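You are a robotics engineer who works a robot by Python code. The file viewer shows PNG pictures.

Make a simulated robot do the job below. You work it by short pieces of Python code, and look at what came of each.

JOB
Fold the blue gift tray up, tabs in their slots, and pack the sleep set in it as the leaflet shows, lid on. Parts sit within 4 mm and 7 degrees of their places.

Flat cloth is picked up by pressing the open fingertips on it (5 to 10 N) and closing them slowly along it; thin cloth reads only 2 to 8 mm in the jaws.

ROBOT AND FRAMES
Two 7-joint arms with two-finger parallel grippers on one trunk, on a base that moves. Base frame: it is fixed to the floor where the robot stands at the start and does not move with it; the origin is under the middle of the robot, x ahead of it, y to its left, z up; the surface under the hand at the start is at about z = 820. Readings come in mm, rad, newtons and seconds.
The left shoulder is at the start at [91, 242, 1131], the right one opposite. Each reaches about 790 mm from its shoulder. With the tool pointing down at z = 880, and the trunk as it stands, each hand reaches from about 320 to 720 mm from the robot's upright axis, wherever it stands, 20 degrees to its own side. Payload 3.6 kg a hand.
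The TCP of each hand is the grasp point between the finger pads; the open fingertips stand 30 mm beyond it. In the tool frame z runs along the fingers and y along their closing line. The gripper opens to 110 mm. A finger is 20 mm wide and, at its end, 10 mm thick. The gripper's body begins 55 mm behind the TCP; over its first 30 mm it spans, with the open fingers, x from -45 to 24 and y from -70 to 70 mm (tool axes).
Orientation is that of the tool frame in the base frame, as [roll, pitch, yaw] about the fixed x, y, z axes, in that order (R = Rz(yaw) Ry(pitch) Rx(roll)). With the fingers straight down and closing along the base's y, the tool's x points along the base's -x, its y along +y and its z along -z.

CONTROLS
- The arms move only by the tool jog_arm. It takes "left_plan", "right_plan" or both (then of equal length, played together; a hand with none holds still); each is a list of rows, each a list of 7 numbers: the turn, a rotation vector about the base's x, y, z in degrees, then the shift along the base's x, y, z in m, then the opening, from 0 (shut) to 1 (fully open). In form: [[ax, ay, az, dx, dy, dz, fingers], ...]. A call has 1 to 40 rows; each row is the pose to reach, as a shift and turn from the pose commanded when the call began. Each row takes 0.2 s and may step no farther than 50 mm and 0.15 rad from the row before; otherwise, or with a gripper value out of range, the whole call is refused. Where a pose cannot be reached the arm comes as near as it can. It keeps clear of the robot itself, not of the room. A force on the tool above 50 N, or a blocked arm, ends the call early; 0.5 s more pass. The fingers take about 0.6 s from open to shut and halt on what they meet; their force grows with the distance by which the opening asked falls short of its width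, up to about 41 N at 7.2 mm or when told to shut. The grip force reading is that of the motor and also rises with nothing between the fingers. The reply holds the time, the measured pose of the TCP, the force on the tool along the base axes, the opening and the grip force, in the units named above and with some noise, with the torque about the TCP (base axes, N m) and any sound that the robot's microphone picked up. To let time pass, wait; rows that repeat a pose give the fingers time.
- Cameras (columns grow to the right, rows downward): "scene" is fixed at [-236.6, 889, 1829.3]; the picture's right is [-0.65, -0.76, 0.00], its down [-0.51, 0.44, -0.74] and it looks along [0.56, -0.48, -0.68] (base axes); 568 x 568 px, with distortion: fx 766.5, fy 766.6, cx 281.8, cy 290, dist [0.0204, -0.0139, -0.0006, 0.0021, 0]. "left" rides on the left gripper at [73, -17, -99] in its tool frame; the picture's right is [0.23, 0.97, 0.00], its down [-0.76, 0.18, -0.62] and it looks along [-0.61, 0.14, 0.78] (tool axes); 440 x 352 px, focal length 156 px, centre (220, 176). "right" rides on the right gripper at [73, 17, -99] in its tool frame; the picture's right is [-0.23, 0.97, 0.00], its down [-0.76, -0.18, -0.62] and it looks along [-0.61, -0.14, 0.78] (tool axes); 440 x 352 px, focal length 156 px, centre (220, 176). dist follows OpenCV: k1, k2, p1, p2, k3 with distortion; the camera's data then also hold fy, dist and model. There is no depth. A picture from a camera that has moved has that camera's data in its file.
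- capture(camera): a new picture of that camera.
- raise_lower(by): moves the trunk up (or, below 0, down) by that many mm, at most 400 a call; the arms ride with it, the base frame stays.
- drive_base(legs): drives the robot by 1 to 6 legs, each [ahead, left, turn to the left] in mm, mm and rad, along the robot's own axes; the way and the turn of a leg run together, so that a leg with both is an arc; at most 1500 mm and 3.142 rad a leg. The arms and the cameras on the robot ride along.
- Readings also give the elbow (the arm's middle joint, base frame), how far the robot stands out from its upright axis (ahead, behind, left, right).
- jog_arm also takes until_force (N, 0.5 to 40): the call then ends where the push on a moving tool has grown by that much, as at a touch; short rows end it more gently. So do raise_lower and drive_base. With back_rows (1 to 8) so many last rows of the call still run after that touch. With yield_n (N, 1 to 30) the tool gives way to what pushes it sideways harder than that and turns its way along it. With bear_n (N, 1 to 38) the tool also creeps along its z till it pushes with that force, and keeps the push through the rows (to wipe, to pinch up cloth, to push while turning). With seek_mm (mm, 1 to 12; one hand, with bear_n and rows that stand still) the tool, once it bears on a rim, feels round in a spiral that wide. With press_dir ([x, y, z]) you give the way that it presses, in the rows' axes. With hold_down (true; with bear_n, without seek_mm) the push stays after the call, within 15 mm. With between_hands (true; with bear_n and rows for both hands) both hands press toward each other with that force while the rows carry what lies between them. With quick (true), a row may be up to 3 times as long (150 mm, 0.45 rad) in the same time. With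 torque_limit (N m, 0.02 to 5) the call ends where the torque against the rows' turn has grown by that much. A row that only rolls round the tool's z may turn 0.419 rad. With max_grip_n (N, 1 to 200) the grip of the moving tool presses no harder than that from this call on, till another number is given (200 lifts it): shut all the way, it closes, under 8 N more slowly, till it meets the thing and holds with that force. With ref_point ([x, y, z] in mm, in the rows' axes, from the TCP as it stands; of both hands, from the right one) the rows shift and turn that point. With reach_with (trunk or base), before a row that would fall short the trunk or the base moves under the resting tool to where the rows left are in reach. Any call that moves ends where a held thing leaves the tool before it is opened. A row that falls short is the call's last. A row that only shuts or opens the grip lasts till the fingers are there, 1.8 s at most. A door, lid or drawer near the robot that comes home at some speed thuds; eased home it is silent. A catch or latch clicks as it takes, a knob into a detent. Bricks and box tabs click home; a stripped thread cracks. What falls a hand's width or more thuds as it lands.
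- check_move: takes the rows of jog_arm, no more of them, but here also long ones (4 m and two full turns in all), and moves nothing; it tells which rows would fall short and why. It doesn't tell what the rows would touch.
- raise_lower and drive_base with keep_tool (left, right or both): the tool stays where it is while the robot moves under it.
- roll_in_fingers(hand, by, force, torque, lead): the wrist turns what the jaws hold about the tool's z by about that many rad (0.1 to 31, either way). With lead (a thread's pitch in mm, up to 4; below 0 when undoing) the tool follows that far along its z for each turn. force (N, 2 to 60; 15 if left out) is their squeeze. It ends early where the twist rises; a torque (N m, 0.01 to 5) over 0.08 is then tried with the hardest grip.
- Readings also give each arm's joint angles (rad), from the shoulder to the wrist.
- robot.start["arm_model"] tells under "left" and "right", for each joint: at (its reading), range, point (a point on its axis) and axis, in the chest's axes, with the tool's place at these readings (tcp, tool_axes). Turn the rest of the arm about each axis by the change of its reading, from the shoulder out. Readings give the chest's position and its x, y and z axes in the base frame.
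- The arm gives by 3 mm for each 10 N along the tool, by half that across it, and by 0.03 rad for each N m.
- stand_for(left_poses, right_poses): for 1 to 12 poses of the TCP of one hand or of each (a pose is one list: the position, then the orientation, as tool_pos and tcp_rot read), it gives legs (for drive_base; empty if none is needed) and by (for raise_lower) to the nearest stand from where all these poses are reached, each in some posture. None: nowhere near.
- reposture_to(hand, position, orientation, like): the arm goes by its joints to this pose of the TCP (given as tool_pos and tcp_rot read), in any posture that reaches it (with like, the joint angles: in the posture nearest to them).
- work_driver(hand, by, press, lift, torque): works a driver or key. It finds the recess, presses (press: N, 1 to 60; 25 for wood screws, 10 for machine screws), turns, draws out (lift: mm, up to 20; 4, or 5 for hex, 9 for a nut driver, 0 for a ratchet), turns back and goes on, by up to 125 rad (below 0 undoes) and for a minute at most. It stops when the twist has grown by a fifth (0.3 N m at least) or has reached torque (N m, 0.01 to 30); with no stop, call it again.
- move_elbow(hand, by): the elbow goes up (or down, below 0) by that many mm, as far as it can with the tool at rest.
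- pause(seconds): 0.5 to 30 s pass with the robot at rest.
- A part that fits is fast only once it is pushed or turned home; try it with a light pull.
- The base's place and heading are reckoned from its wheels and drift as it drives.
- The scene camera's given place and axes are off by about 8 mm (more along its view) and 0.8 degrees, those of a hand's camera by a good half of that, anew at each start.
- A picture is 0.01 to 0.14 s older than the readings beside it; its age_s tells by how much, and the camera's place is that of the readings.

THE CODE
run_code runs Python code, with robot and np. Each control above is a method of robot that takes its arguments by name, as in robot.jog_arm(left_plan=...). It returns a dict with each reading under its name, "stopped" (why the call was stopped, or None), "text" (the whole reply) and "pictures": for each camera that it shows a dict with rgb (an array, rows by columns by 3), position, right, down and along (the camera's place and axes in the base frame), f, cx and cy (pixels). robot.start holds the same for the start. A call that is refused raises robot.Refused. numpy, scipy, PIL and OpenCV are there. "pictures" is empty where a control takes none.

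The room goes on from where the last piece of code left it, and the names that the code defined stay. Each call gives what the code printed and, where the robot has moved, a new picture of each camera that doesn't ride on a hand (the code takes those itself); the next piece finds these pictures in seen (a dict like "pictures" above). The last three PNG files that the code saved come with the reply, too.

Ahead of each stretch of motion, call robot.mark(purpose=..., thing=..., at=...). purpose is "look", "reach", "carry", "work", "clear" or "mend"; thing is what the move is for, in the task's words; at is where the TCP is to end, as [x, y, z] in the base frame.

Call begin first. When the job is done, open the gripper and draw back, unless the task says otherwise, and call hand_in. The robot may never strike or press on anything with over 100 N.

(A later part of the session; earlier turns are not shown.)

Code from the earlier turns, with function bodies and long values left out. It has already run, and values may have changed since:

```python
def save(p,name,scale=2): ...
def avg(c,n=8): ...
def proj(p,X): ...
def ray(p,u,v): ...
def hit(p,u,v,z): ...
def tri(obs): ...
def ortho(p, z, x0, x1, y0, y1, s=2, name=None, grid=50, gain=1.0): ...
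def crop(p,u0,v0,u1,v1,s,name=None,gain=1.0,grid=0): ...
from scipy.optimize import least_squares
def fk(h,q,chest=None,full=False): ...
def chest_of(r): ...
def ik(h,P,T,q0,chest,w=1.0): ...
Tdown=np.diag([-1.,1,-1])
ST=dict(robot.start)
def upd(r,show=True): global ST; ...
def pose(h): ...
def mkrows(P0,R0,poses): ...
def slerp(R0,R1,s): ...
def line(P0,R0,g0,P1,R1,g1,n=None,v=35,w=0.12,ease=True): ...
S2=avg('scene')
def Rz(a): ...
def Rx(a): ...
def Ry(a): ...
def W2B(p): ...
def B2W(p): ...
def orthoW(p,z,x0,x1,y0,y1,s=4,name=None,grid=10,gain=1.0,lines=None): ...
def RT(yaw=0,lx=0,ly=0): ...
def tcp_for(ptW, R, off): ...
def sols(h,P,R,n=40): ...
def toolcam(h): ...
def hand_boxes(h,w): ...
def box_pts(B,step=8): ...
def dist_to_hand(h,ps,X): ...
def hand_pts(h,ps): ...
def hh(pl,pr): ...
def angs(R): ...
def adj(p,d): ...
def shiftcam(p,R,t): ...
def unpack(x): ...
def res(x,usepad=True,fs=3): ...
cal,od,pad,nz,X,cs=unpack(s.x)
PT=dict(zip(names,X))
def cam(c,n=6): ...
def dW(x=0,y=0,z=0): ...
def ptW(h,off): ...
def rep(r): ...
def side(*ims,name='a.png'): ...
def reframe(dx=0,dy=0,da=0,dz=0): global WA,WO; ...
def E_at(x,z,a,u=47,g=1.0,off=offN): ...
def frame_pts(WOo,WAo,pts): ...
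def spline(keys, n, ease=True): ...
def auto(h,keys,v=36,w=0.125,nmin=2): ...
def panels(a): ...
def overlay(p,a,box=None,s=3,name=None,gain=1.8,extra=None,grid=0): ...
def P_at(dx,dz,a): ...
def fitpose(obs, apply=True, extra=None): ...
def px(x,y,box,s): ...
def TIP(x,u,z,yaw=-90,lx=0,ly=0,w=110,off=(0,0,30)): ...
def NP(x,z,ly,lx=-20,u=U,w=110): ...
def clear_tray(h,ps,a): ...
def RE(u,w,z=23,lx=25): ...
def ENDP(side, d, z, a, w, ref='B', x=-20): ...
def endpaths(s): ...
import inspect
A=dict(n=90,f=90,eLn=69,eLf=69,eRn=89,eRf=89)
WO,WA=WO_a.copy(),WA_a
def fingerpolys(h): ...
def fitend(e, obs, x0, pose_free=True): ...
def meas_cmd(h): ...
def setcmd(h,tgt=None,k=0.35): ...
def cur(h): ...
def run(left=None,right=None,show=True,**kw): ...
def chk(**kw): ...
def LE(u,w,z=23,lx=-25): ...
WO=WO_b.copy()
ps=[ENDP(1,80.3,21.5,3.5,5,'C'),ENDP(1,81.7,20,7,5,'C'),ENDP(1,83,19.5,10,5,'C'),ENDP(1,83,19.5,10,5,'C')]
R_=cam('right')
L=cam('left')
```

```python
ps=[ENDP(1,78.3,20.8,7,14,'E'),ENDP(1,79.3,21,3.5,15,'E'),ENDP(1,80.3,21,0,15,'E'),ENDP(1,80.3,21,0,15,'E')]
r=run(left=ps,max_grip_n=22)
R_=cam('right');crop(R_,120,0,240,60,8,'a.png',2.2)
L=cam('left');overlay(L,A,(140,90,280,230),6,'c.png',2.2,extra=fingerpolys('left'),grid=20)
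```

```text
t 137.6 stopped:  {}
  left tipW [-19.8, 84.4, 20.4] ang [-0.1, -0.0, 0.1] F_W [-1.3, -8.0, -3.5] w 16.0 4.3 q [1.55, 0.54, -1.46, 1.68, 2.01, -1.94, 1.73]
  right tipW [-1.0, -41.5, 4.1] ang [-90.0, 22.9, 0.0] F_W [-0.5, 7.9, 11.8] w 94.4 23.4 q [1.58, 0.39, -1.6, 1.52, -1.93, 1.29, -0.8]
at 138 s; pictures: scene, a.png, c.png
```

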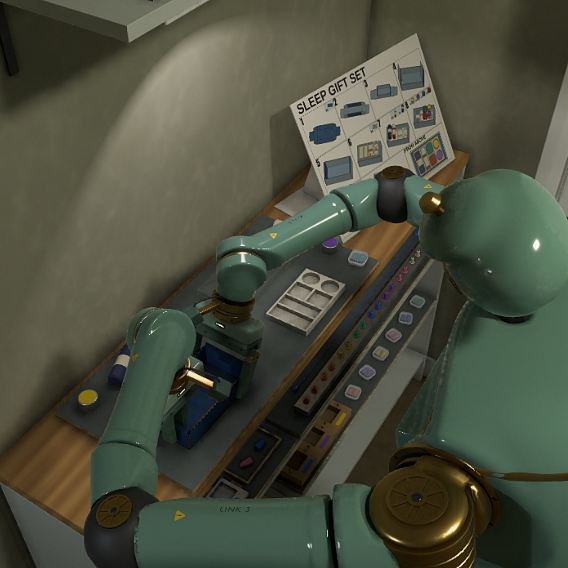

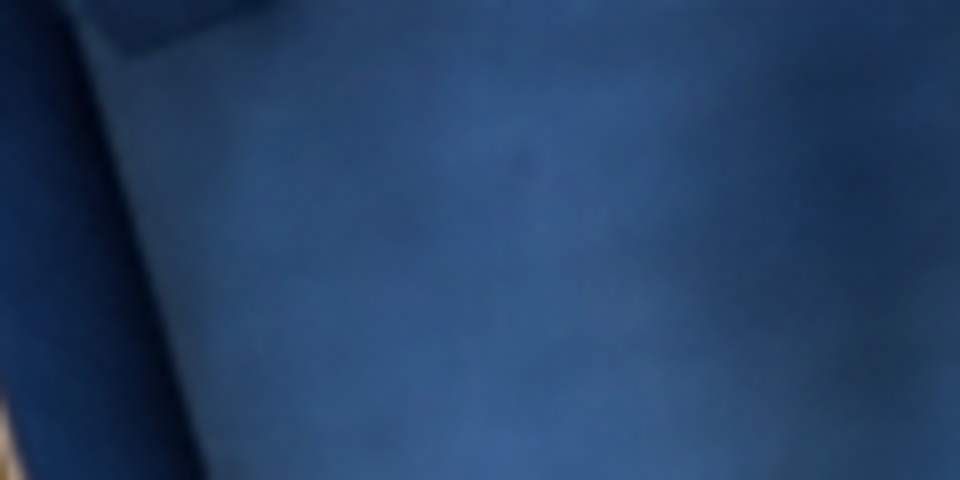

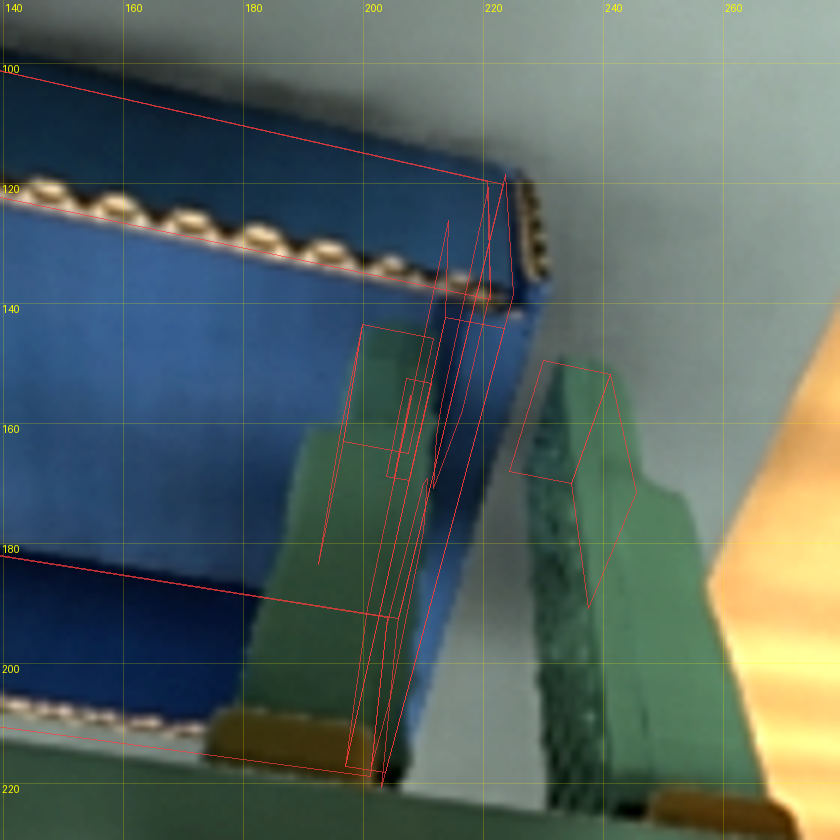

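```python
ps=[ENDP(1,84.5,21,0,11,'C'),ENDP(1,82.5,21,0,6,'C'),ENDP(1,81.5,21,0,4.5,'C')]
r=run(left=ps,max_grip_n=20)
R_=cam('right');crop(R_,120,0,240,60,8,'a.png',2.2)
if ST['left_width']<9.8 and 'heard' not in r:
    ps=[ENDP(1,80.7,z,0,5.5,'C') for z in(17,13.5,10.5,8,8)]
    robot.mark(purpose='work',thing='left tab into its slot',at=ps[-1][0].tolist())
    r=run(left=ps,max_grip_n=12)
    R_=cam('right');crop(R_,120,0,240,60,8,'b.png',2.2)
```

```text
t 138.6 stopped:  {}
  left tipW [-19.5, 80.8, 20.4] ang [-0.1, 0.2, -0.1] F_W [-0.5, -2.7, 0.0] w 8.6 25.7 q [1.55, 0.52, -1.46, 1.68, 2.01, -1.94, 1.74]
  right tipW [-1.0, -41.8, 4.2] ang [-89.9, 22.9, 0.1] F_W [-0.1, 5.5, 10.5] w 94.4 23.0 q [1.58, 0.39, -1.6, 1.52, -1.93, 1.29, -0.81]
t 139.8 stopped:  {}
  left tipW [-19.9, 81.2, 19.7] ang [-0.1, 0.5, -0.2] F_W [-3.2, 1.4, 27.3] w 8.5 26.3 q [1.55, 0.52, -1.46, 1.67, 2.01, -1.94, 1.73]
  right tipW [-1.0, -42.1, 4.2] ang [-90.1, 22.7, 0.1] F_W [2.4, 5.1, 8.4] w 94.4 22.8 q [1.58, 0.39, -1.6, 1.52, -1.93, 1.29, -0.81]
at 140 s; pictures: scene, a.png, b.png
```

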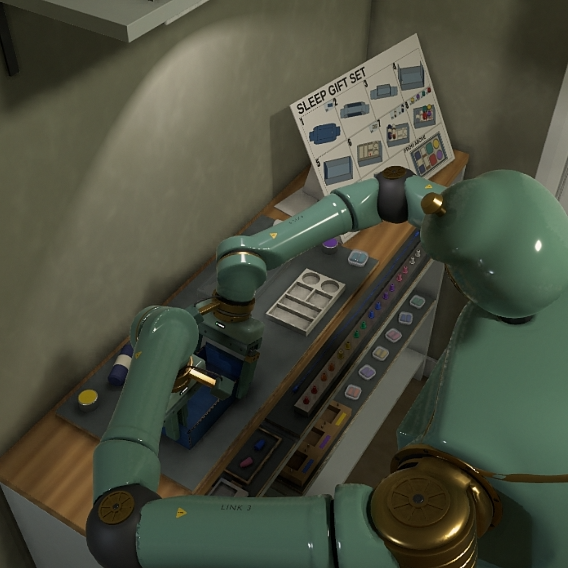

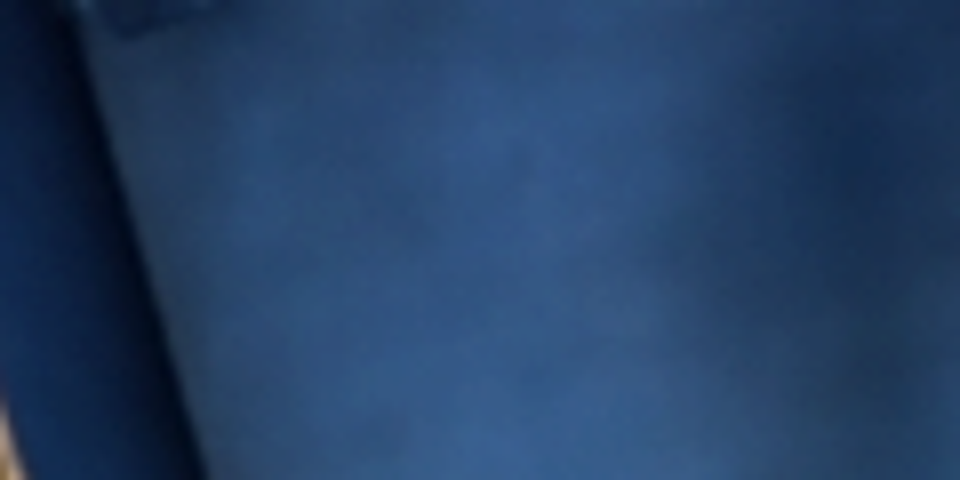

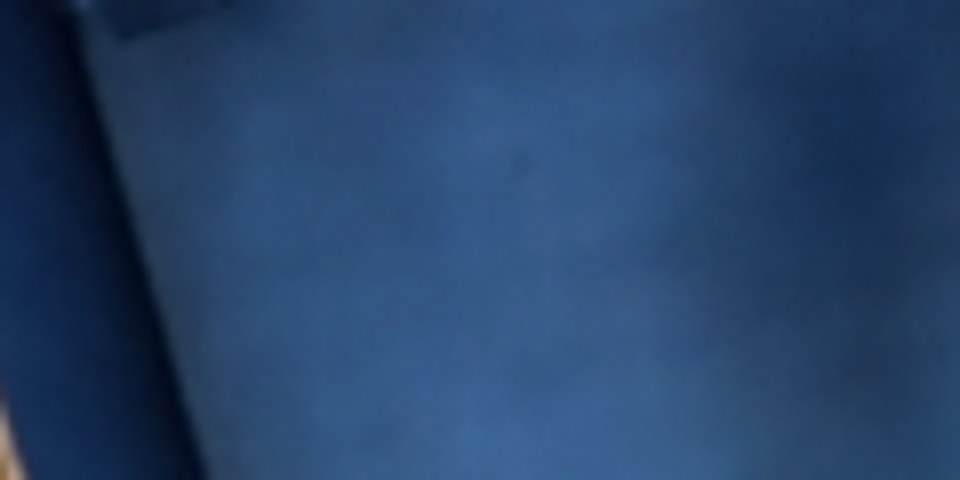

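```python
ps=[ENDP(1,81,z,0,0,'C') for z in(8,7,5.5,5.5)]
r=run(left=ps,max_grip_n=12)
R_=cam('right');crop(R_,120,0,240,60,8,'b.png',2.2)
```

```text
t 140.7 stopped:  {'heard': 'click'}
  left tipW [-21.5, 81.5, 19.3] ang [-0.3, 0.1, -0.2] F_W [-0.7, -0.7, 30.1] w 8.6 26.3 q [1.54, 0.52, -1.46, 1.67, 2.0, -1.93, 1.73]
  right tipW [-0.2, -43.2, 3.9] ang [-90.1, 22.7, 0.1] F_W [3.1, 6.0, 7.6] w 94.4 23.0 q [1.58, 0.39, -1.6, 1.52, -1.93, 1.29, -0.81]
at 141 s; pictures: scene, b.png
```

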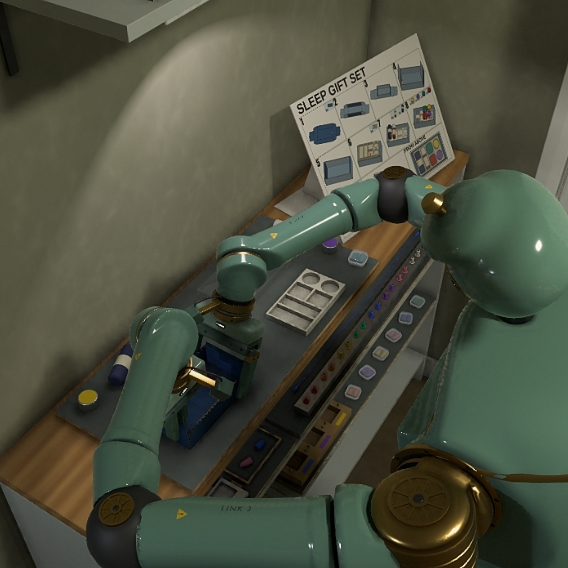

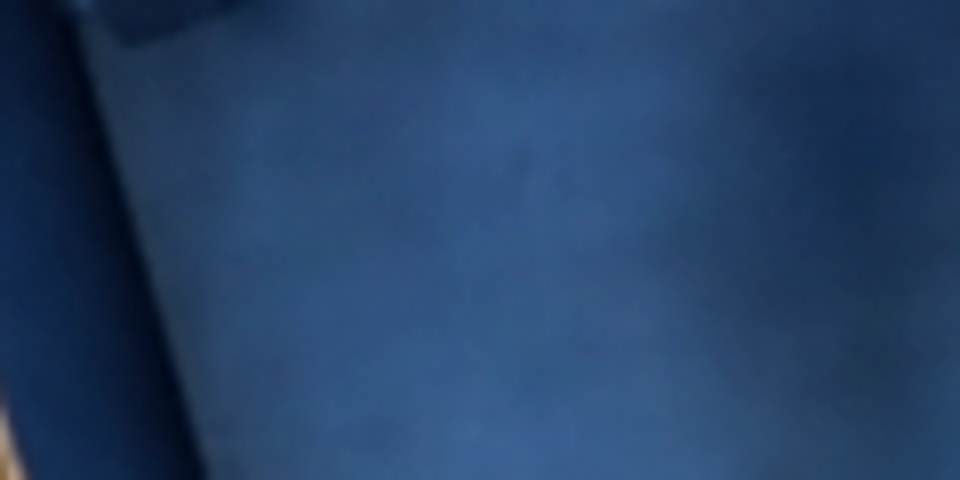

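```python
reframe(0,1.5,0)
S=cam('scene',12)
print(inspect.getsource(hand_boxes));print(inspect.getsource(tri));print({k:B2W(v).round(1).tolist() for k,v in PT.items()})
orthoW(S,8,-130,240,-500,200,1.6,'a.png',50,1.5)
orthoW(adj(S2,cal['scene']),8,-130,240,-500,200,1.6,'b.png',50,1.5)
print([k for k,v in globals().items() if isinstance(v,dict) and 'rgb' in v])
```

```text
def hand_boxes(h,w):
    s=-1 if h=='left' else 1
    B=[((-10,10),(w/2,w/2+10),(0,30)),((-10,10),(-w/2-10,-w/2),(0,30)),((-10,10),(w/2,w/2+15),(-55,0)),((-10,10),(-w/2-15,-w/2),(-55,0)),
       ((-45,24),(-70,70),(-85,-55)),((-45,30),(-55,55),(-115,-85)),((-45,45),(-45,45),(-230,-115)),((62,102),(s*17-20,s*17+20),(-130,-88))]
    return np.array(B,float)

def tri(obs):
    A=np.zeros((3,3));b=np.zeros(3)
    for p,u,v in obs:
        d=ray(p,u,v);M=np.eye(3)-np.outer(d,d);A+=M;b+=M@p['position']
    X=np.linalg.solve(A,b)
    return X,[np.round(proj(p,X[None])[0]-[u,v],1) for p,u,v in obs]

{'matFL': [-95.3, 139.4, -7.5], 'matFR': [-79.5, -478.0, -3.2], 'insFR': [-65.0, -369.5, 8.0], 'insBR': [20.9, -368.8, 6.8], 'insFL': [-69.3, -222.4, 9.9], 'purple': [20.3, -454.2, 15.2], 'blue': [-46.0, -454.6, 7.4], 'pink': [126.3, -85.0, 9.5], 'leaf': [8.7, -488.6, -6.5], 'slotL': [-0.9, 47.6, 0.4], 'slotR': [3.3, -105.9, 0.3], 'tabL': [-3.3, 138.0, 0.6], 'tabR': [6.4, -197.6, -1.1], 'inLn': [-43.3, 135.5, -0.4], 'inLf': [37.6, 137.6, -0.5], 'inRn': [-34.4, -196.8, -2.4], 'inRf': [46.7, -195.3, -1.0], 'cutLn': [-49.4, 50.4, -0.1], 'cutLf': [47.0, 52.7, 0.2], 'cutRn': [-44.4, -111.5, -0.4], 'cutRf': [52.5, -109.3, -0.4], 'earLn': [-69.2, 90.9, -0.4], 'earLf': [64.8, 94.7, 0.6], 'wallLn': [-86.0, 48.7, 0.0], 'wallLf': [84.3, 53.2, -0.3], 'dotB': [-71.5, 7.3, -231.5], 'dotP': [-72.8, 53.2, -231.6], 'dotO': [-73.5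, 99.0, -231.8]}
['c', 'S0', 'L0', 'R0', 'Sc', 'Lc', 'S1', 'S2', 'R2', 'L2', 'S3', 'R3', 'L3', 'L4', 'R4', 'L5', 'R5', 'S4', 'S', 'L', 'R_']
at 141 s; pictures: a.png, b.png
```

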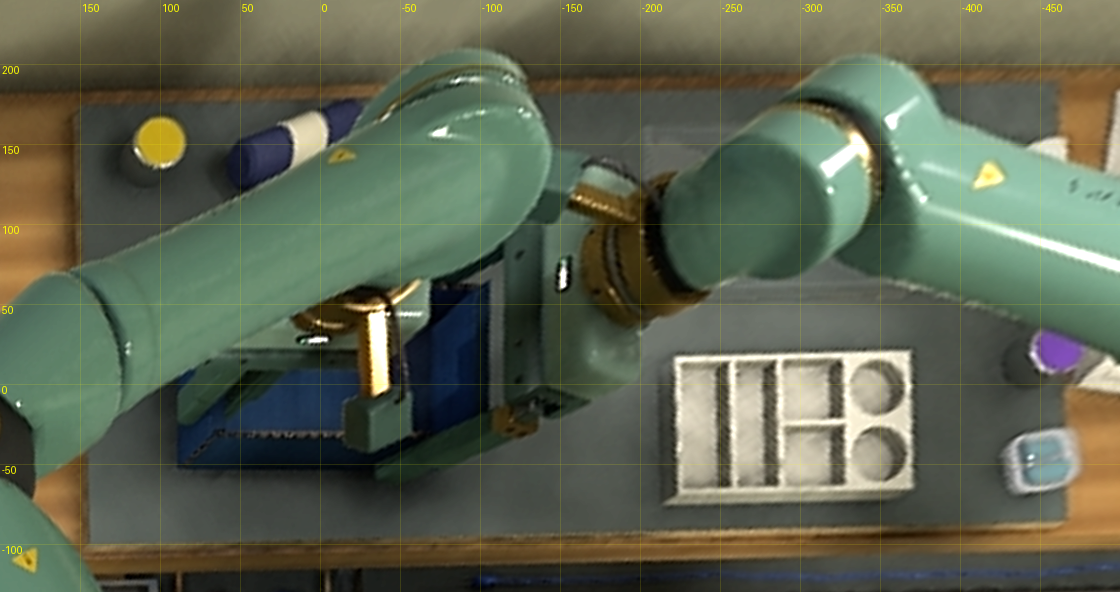

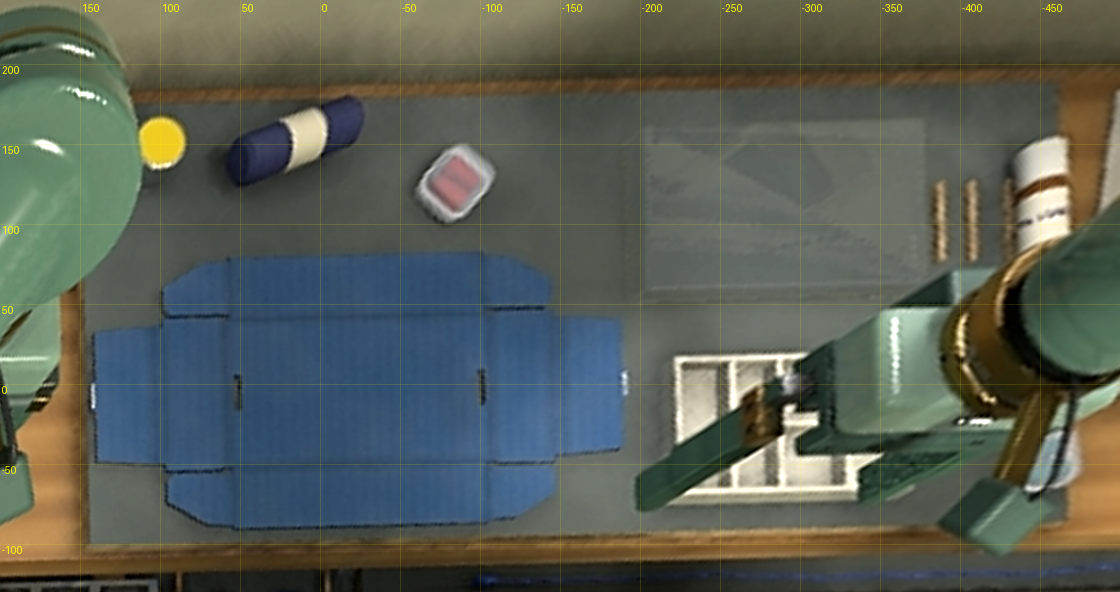

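```python
def RB(yaw,b=0,c=0): return Rz(WA)@Rz(yaw)@Rx(b)@Ry(c)@Tdown
def TB(x,u,z,yaw=0,b=0,c=0,w=110,off=(0,0,30)):
    R=RB(yaw,b,c);return (tcp_for((x,u,z),R,off),R,w/110)
pl=[ENDP(1,79.8,15,0,0,'C'),ENDP(1,79.8,20,0,20,'C'),ENDP(1,79.8,27,0,24,'C'),TB(-19,80,42,-2,0,0,28),TB(-12,82,58,-8,2,0,32),TB(0,84,70,-14,4,0,36),TB(8,85,75,-18,5,0,38)]
pr=[TIP(0,-45,1,lx=22,w=77),TIP(0,-45,4,lx=22,w=104),TIP(0,-45,8,lx=22,w=110),TIP(0,-47,22,lx=21,w=110),TIP(0,-50,42,lx=19,w=110),TIP(-1,-56,58,yaw=-87,lx=16,w=110),TIP(-2,-62,66,yaw=-84,lx=14,w=104)]
print([hh(a,b) for a,b in zip(pl,pr)],clear_tray('left',pl,A),clear_tray('right',pr,A))
robot.mark(purpose='clear',thing='blue gift tray',at=pr[-1][0].tolist())
r=run(left=pl,right=pr,max_grip_n=200)
S=cam('scene');L=cam('left');R_=cam('right')
crop(R_,60,0,380,240,3.4,'a.png',1.8)
crop(L,0,40,330,260,3.3,'b.png',1.8)
overlay(S,A,(120,320,280,480),6,'c.png',1.8)
```

```text
[18.9, 17.1, 14.3, 11.8, 8.8, 0.4, 0.0] [0.0, 6.2, 8.2, 9.9, 19.4, 29.6, 33.9] [0.0, 6.0, 9.0, 9.0, 9.0, 17.9, 23.7]
t 143.0 stopped:  {}
  left tipW [6.8, 85.6, 72.9] ang [-18.1, 5.1, -1.6] F_W [0.5, -0.4, -1.1] w 38.1 0.0 q [1.67, 0.46, -1.46, 1.58, 2.14, -2.11, 1.48]
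  right tipW [-3.0, -60.9, 66.8] ang [-84.2, 13.9, -0.1] F_W [-0.2, 0.1, -0.1] w 104.0 0.0 q [1.78, 0.36, -1.65, 1.56, -1.91, 1.51, -0.91]
at 143 s; pictures: scene, a.png, b.png, c.png
```

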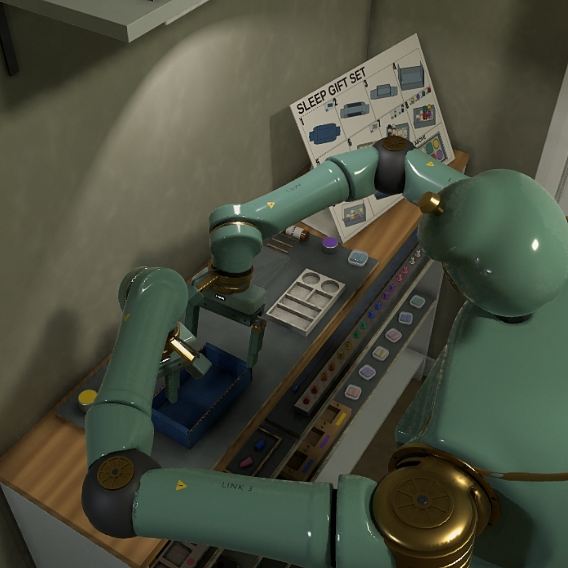

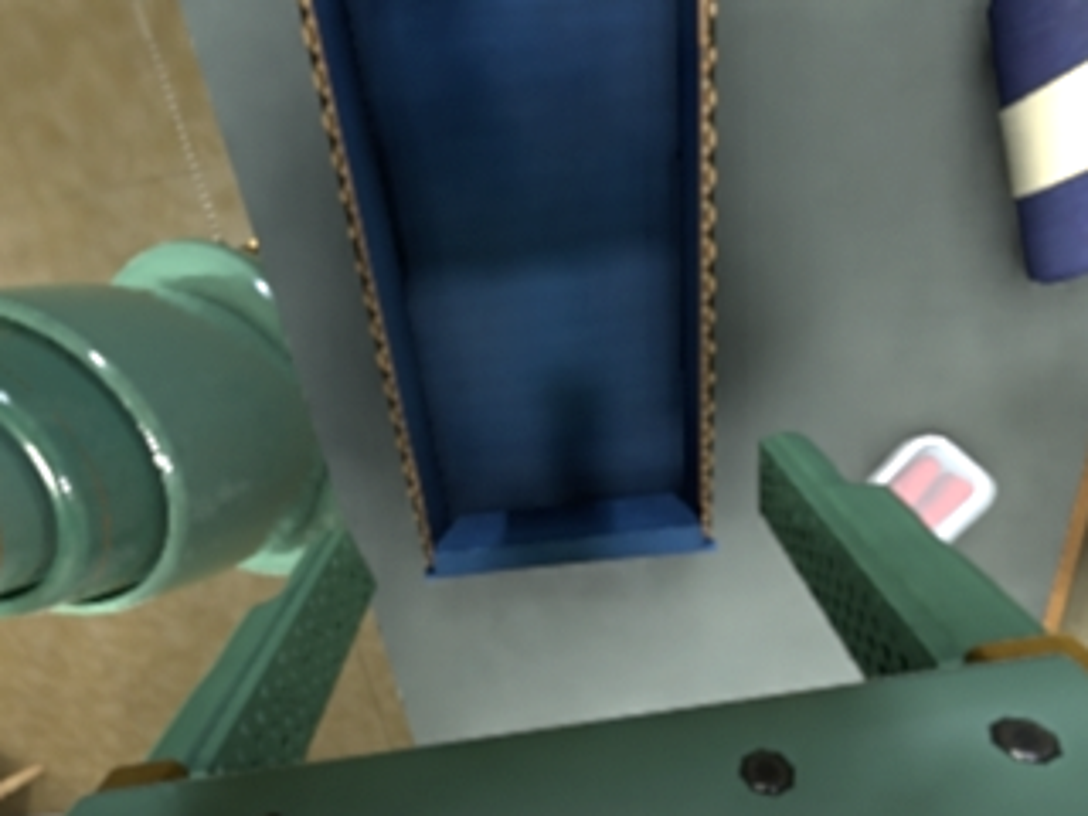

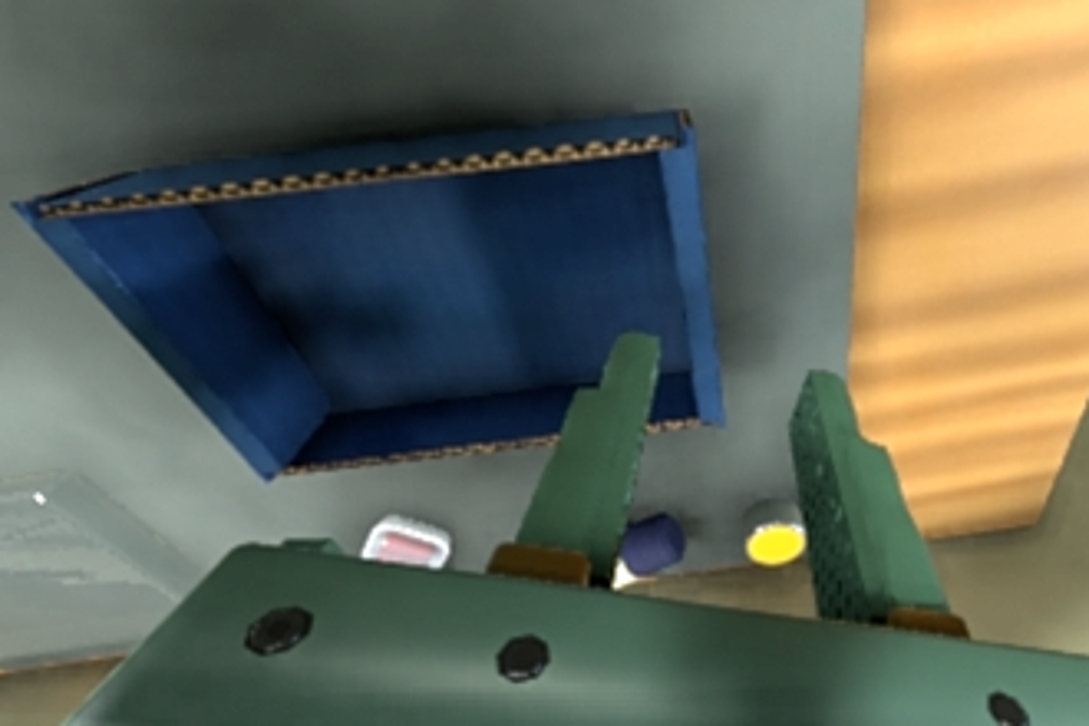

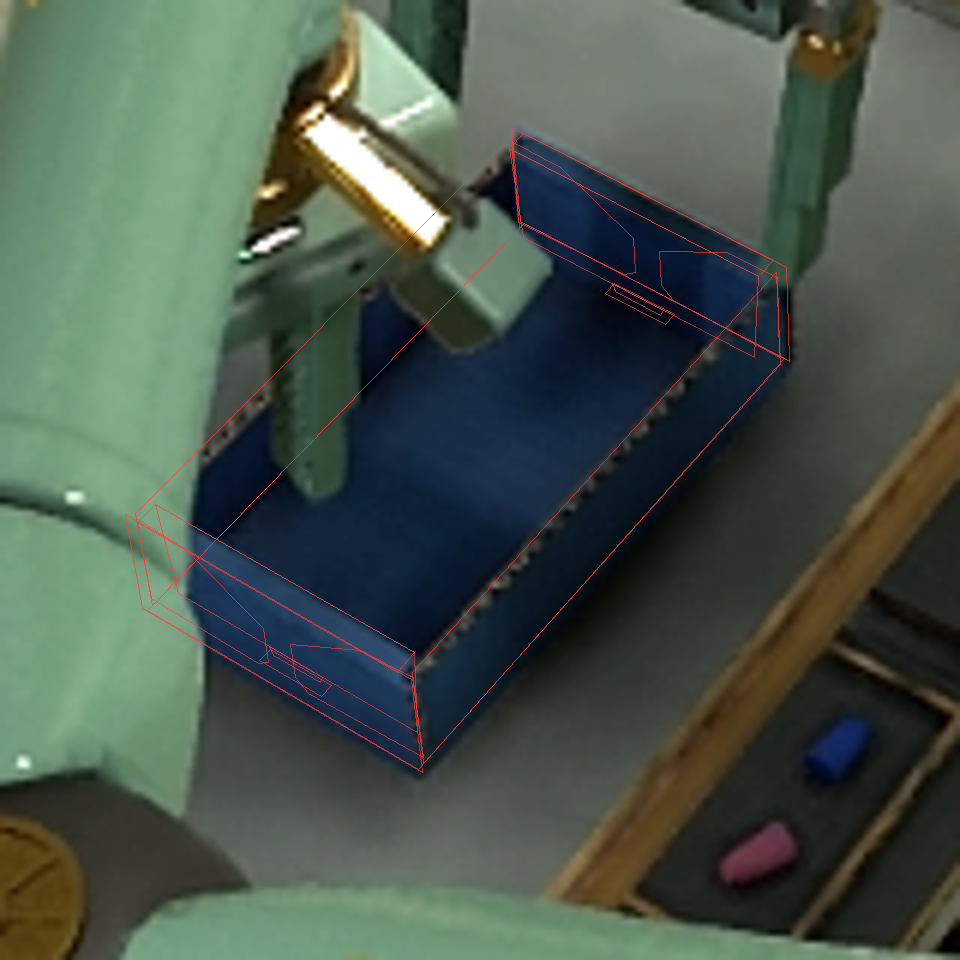

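```python
for h in['left','right']:
    print(h,[j['range'] for j in robot.start['arm_model'][h]['joints']] if 'joints' in robot.start['arm_model'][h] else robot.start['arm_model'][h])
def wallgap(h,ps): return [round(float(215-B2W(hand_pts(h,p))[:,0].max()),0) for p in ps]
def pad(a,b):
    n=max(len(a),len(b));return a+[a[-1]]*(n-len(a)),b+[b[-1]]*(n-len(b))
def auto2(kl,kr,**kw):
    n=max(len(auto('left',kl,**kw)),len(auto('right',kr,**kw)))
    return auto('left',kl,nmin=n,**kw),auto('right',kr,nmin=n,**kw)
pl,pr=auto2([TB(70,62,72,-45,14,0,40),TB(128,10,52,-68,24,0,40)],[TB(-2,-170,72,-45,0,0,50),TB(-1,-287,45,1.7,0,0,22)])
print(len(pl),[hh(a,b) for a,b in zip(pl,pr)],wallgap('left',pl),clear_tray('left',pl,A),clear_tray('right',pr,A))
chk(left=pl+[TB(150,15,8,-68,24,0,36)][:0],right=pr)
chk(left=[pl[-1],TB(152,16,8,-68,24,0,36)])
```

```text
left {'at': [1.70292, 1.40447, -1.04598, 2.02109, 2.8599, -2.62899, 1.74533], 'range': [[-1.15192, 2.96706], [-0.40143, 2.56563], [-2.56563, 2.56563], [0.03491, 2.51327], [-2.86234, 2.86234], [-2.86234, 2.86234], [-3.00197, 3.00197]], 'point': [[19.3, 173.5, 0.2], [19.3, 241.5, 0.2], [34.7, 333.8, 2.3], [93.2, 545.0, 24.9], [165.5, 517.6, 82.9], [289.0, 408.3, 188.5], [299.9, 408.3, 134.6]], 'axis': [[0.0, -1.0, -0.0002], [-0.1323, -0.0002, 0.9912], [-0.1641, -0.9862, -0.0221], [0.6044, -0.0828, -0.7924], [-0.6305, 0.5583, -0.5392], [-0.9353, 0.1495, 0.3208], [-0.1987, -0.0002, 0.9801]], 'slides': [False, False, False, False, False, False, False], 'tcp': [326.8, 408.3, 2.3], 'tool_axes': [[-0.9801, -0.001, -0.1987], [-0.001, 1.0, 0.0], [0.1987, 0.0002, -0.9801]]}
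right {'at': [2.21674, 0.17349, -1.69471, 1.52769, -1.73241, 1.88391, -2.42182], 'range': [[-1.15192, 2.96706], [-0.40143, 2.56563], [-2.56563, 2.56563], [0.03491, 2.51327], [-2.86234, 2.86234], [-2.86234, 2.86234], [-3.00197, 3.00197]], 'point': [[19.3, -173.9, 0.1], [19.3, -241.9, 0.1], [92.9, -258.1, 55.7], [270.8, -267.3, 185.4], [316.0, -184.2, 205.5], [363.9, 5.6, 211.4], [374.8, 5.6, 157.5]], 'axis': [[0.0, -1.0, -0.0002], [0.6024, 0.0002, -0.7982], [0.7862, -0.1726, 0.5933], [-0.5808, 0.1216, 0.8049], [0.2448, 0.9691, 0.0302], [-0.4602, 0.6512, -0.6035], [0.1986, 0.0002, -0.9801]], 'slides': [False, False, False, False, False, False, False], 'tcp': [401.7, 5.6, 25.2], 'tool_axes': [[-0.9801, -0.0001, -0.1986], [-0.0002, 1.0, 0.0001], [0.1986, 0.0002, -0.9801]]}
15 [1.2, 6.1, 14.4, 26.3, 38.7, 57.2, 65.5, 75.6, 87.2, 99.9, 113.0, 124.3, 132.8, 138.7, 142.5] [139.0, 131.0, 122.0, 112.0, 103.0, 93.0, 84.0, 75.0, 68.0, 62.0, 56.0, 52.0, 48.0, 45.0, 43.0] [33.0, 32.8, 32.6, 32.5, 30.4, 27.7, 26.2, 24.7, 24.4, 26.8, 31.2, 36.8, 41.9, 44.1, 45.4] [25.0, 28.7, 31.2, 33.1, 37.1, 46.9, 60.7, 76.5, 93.4, 110.8, 128.0, 138.2, 146.1, 154.4, 160.3]
every row is in reach
left hand would fall short: row 1, 2 (row 1: the arm would meet the other arm; short by 83.0 mm and 0.559 rad; the last pose is in reach with the trunk moved by -50.0 mm; with reach_with the robot looks for a place from which the rows are in reach)
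at 143 s; pictures: scene
```

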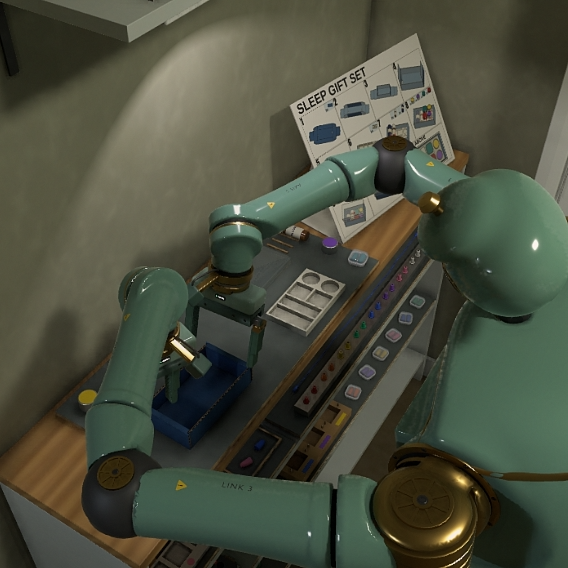

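```python
pl2=[cur('left')]*2+pl;pr2=auto('right',[TB(-2,-170,72,-45,0,0,50),TB(-1,-287,45,1.7,0,0,22)],nmin=17)
print([hh(a,b) for a,b in zip(pl2,pr2)])
chk(left=pl2+[TB(152,16,8,-68,24,0,36)],right=pr2+[pr2[-1]])
robot.mark(purpose='reach',thing='insert (and the roll with the left hand)',at=pr2[-1][0].tolist())
r=run(left=pl2,right=pr2)
S=cam('scene',10);L=cam('left',10);R_=cam('right',10)
Rins,Lroll,S5=R_,L,S
crop(R_,0,0,440,264,2.6,'a.png',1.2)
crop(L,0,0,440,264,2.6,'b.png',1.4)
orthoW(R_,9,-85,45,-385,-205,6,'c.png',10,1.1)
```

```text
[3.8, 9.0, 15.3, 22.8, 30.2, 42.9, 60.2, 70.9, 78.8, 88.7, 99.4, 110.4, 120.9, 129.3, 135.5, 139.7, 142.5]
every row is in reach
t 147.0 stopped:  {}
  left tipW [128.5, 9.3, 50.9] ang [-69.7, 9.2, -22.5] F_W [0.6, 0.2, 0.4] w 39.1 0.0 q [1.54, 0.1, -1.34, 1.13, 1.48, -1.91, 0.38]
  right tipW [-1.9, -286.8, 44.8] ang [1.6, 0.0, -0.1] F_W [-0.8, -0.3, -0.3] w 21.9 0.1 q [2.01, 0.78, -2.02, 1.74, -1.88, 1.52, -2.68]
at 147 s; pictures: scene, a.png, b.png, c.png
```

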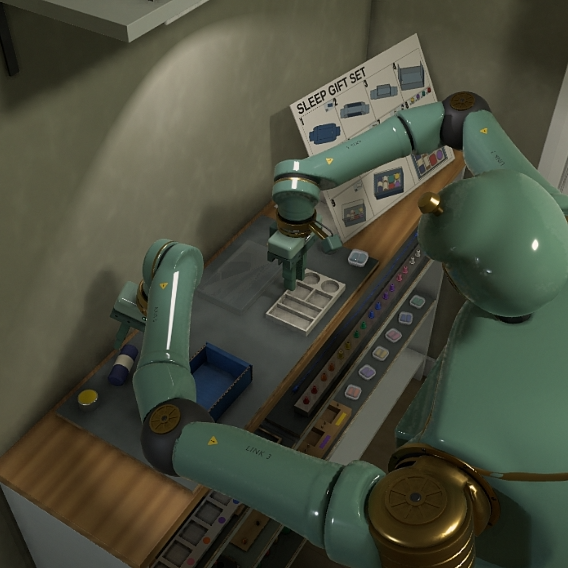

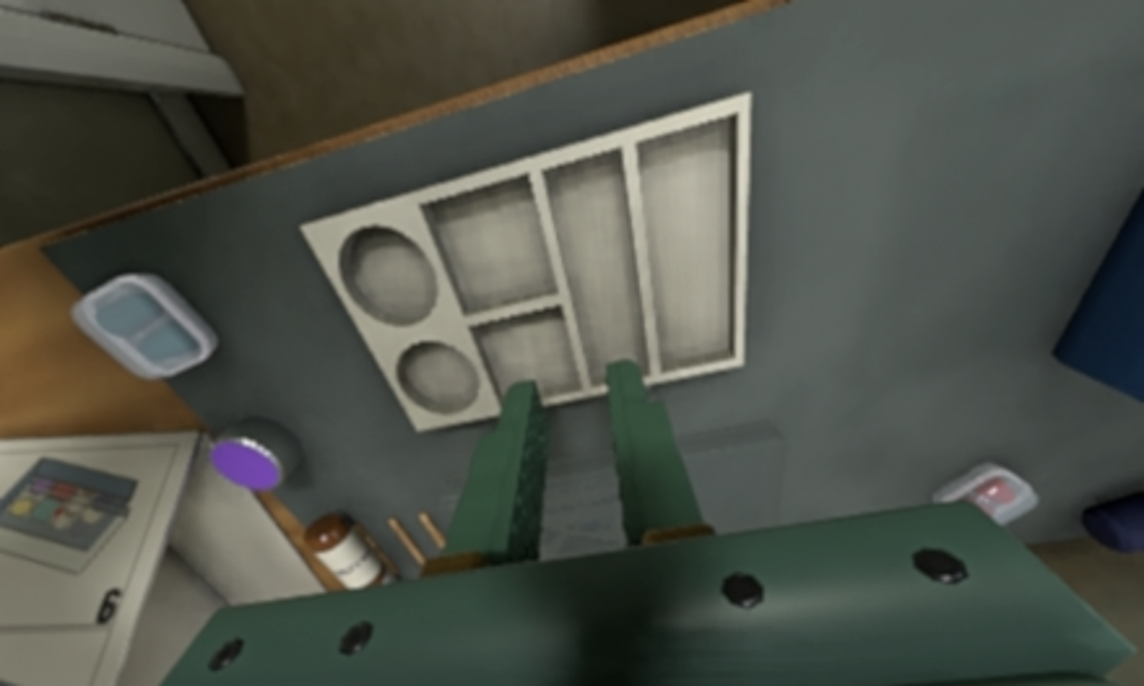

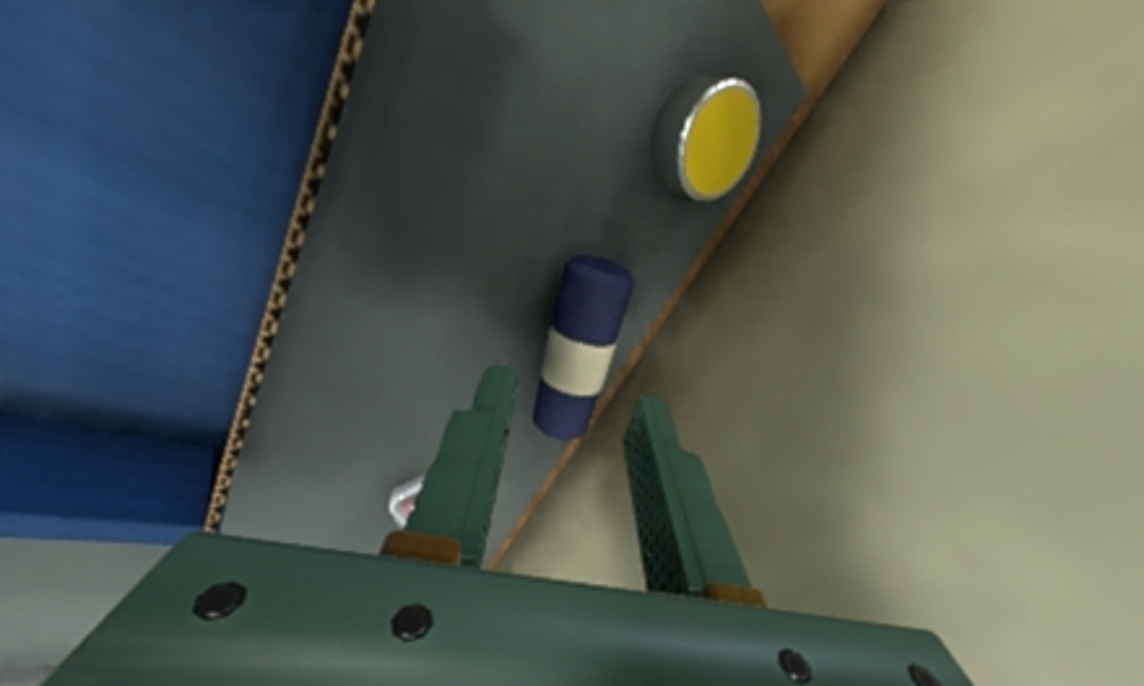

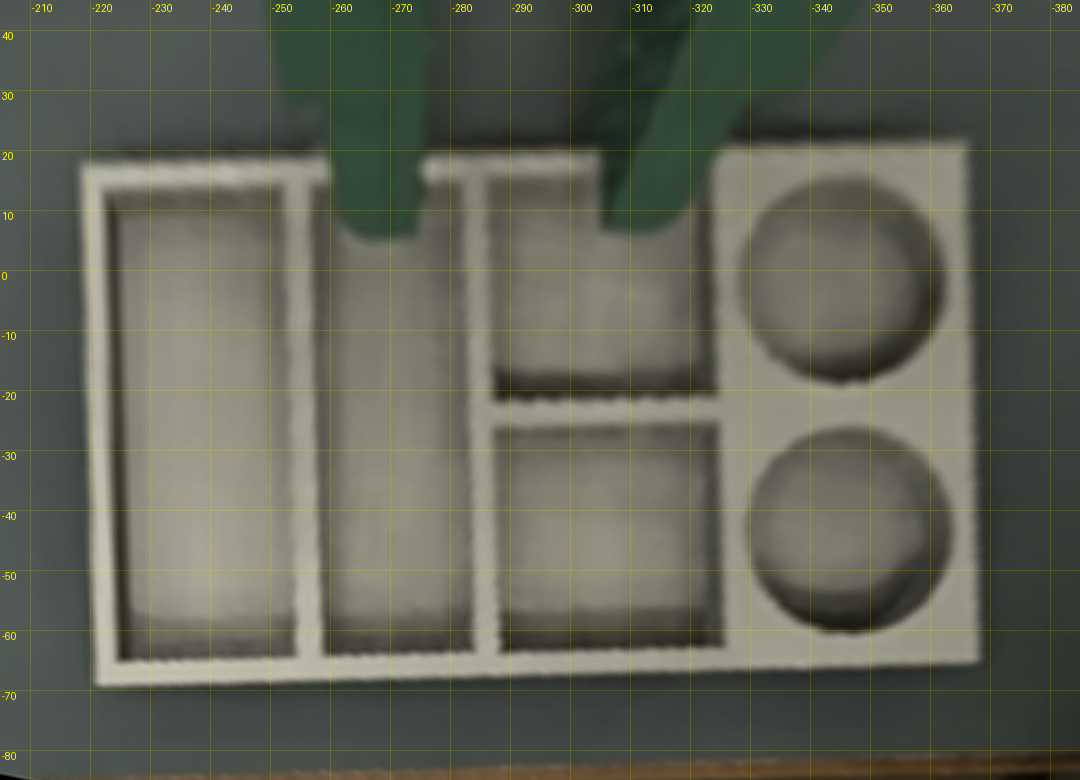

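```python
crop(Lroll,190,80,270,180,10,'a.png',2.0,10)
crop(S5,70,320,190,420,9,'b.png',1.8,10)
crop(Lroll,240,20,310,90,12,'c.png',1.6,10)
```

```text
at 147 s; pictures: a.png, b.png, c.png
```

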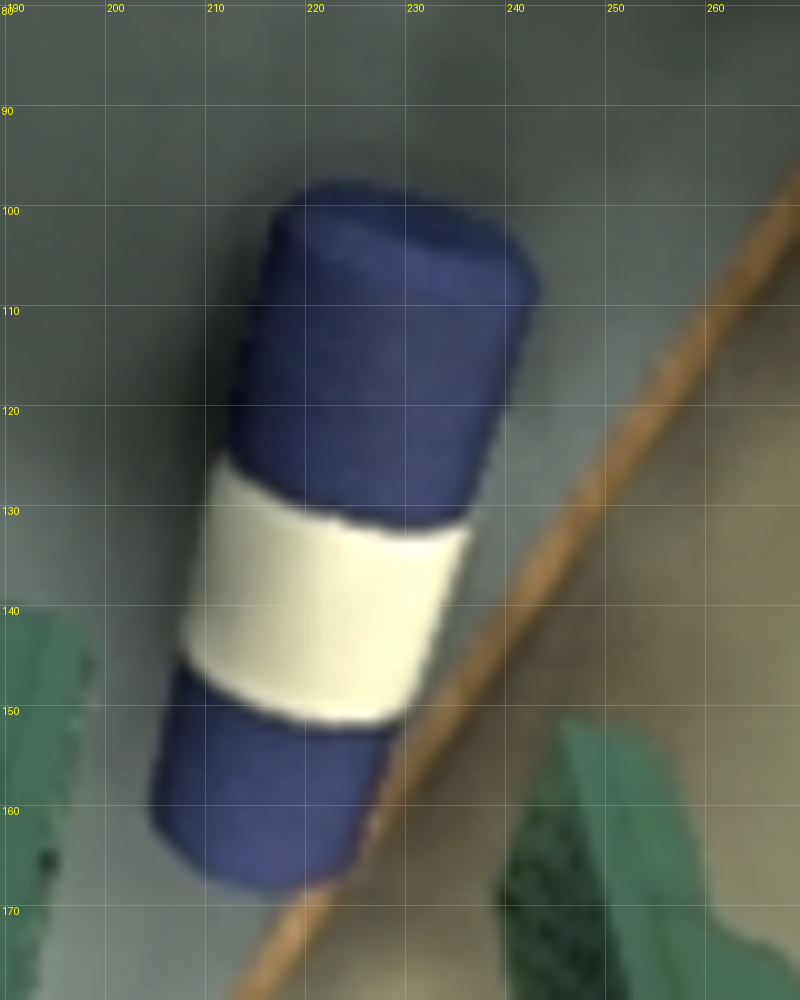

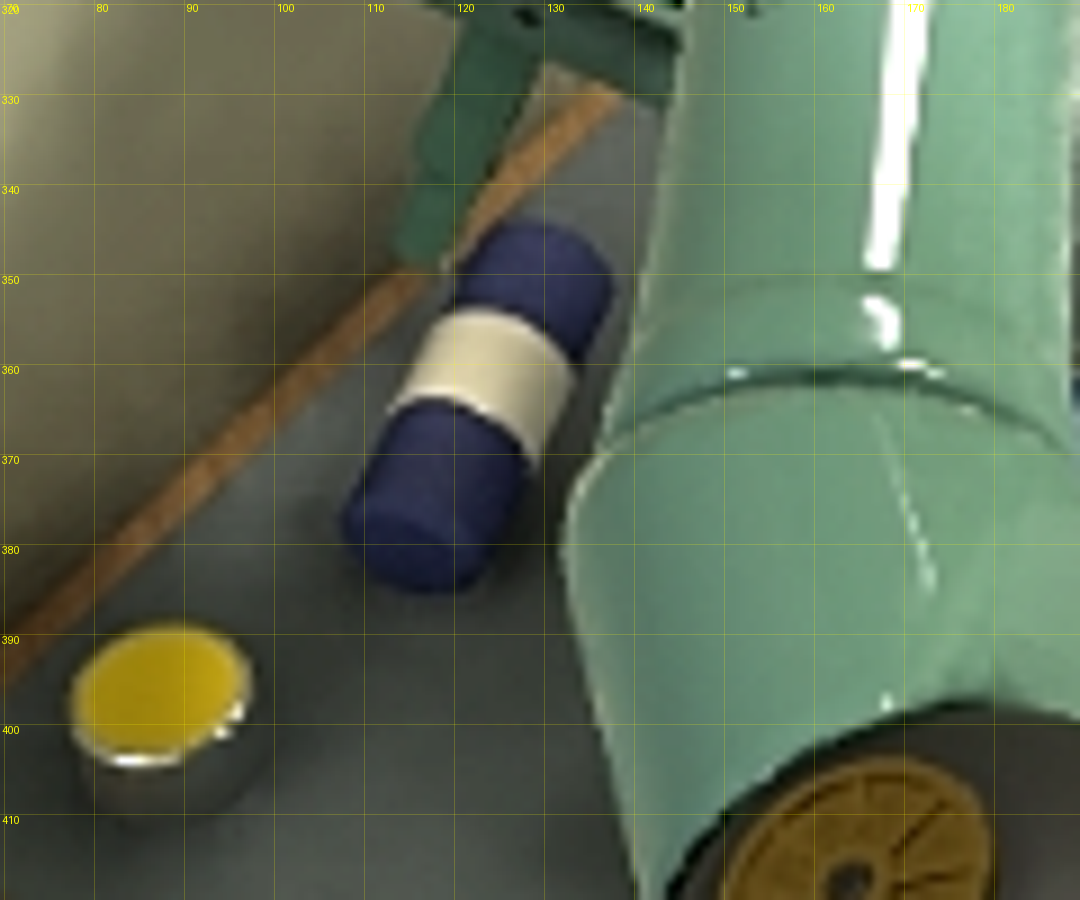

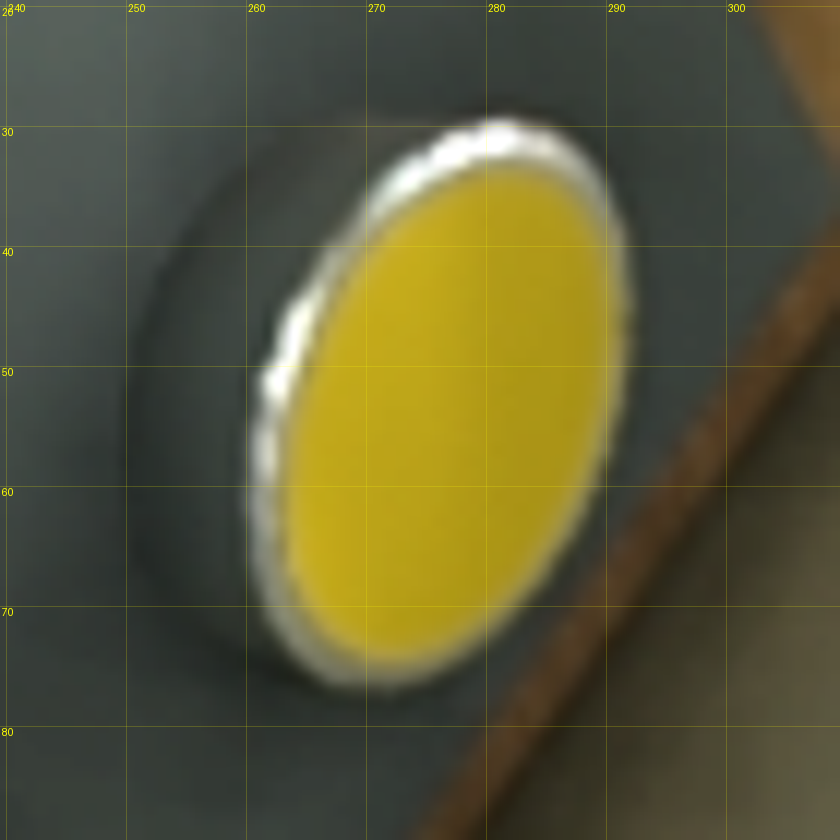

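```python
from scipy.spatial import ConvexHull
def sdist(p,XW,uv):
    q=proj(p,W2B(XW));H=ConvexHull(q);E=H.equations
    return (np.asarray(uv,float)@E[:,:2].T+E[:,2]).max(1)
TH=np.linspace(0,2*np.pi,48,endpoint=False)
def lying(x,u,z,yaw,prof):
    # axis along yawed X; prof: list of (s,r)
    a=Rz(yaw)@[1,0,0];b=Rz(yaw)@[0,1,0]
    return np.concatenate([np.array([x,u,z])+s*a+r*(np.cos(TH)[:,None]*b+np.sin(TH)[:,None]*np.array([0,0,1])) for s,r in prof])
def ring(x,u,z,r): return np.c_[x+r*np.cos(TH),u+r*np.sin(TH),np.full(48,z)]
def rollm(x,u,yaw,Ln,r,z=None,ch=2.5): return lying(x,u,(ZM+r) if z is None else z,yaw,[(-Ln/2,r-ch),(-Ln/2+ch,r),(Ln/2-ch,r),(Ln/2,r-ch)])
ZM=-2.5
oL=[(217,101),(214.5,113),(212.3,124),(207.3,147),(204.5,159),(210,167),(217,168.7),(224,166.5),(228.8,153),(236.3,130.5),(240,120),(243.5,109),(232,99.5),(223,97.5)]
oS=[(107.5,377),(112,368),(120,352.5),(123,346),(129,344),(135,347),(137.5,352),(133.7,360),(128.5,372),(123,383),(117,385.5),(110,382.5)]
for nm,obs in(('L',[(Lroll,oL)]),('S',[(S5,oS)]),('both',[(Lroll,oL),(S5,oS)])):
    s=least_squares(lambda x:np.concatenate([sdist(p,rollm(*x),o) for p,o in obs]),[150,15,-68,76,13.5]);print(nm,s.x.round(1),np.abs(s.fun).max().round(1))
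yL=[(282,33.5),(290.5,44),(289,58),(281,70),(272,75),(264,67),(263.7,55),(270,39.5)];yS=[(77.7,398),(81,391.7),(88,389),(95,391.5),(96.5,395.5),(92,401.5),(85,403.5),(80,402)]
tL=[(281,29.5),(292,45),(283,70.5),(270,77),(249.7,57),(256,37),(254,70)]
s=least_squares(lambda x:np.r_[sdist(Lroll,ring(*x[:4]),yL),sdist(S5,ring(*x[:4]),yS)],[142,108,15,14]);print(s.x.round(1),s.fun.round(1))
s=least_squares(lambda x:np.r_[sdist(Lroll,ring(*x[:4]),yL),sdist(Lroll,np.r_[ring(x[0],x[1],x[2]-.7,x[4]),ring(x[0],x[1],ZM+.7,x[4])],tL)],[142,108,15,14,16]);print(s.x.round(1),s.fun.round(1))
print('mat back edge',[B2W(hit(Lroll,*uv,WO[2]-2.5)).round(1) for uv in[(268.5,97.5),(231,149),(213,178)]],'table edge',[B2W(hit(Lroll,*uv,WO[2]-7)).round(1) for uv in[(269.5,102.5),(234,151),(218,178)]])
```

```text
L [148.9  17.  -69.1  75.2  13.6] 0.2
S [147.7  17.5 -69.   74.8  13.6] 0.3
both [148.6  17.1 -69.2  75.   13.6] 0.7
[147.  104.1  16.8  14.6] [-0.5 -0.1  0.3 -0.2  0.3 -0.6 -0.5  0.3 -0.1 -0.3 -0.   0.3  0.7  0.5
  0.5  0.3]
[147.5 104.3  16.4  14.5  16.7] [-0.3 -0.1  0.3 -0.2  0.4 -0.3 -0.2  0.6  0.1 -0.3  0.2  0.  -0.   0.2
 -0.3]
mat back edge [array([185.6,  79.5,  -2.5]), array([183.7,   3.8,  -2.5]), array([187.6, -48.8,  -2.5])] table edge [array([195.9,  77.1,  -7. ]), array([194.7,   1.5,  -7. ]), array([200.6, -49.4,  -7. ])]
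at 147 s; pictures: none, as the robot has not moved
```

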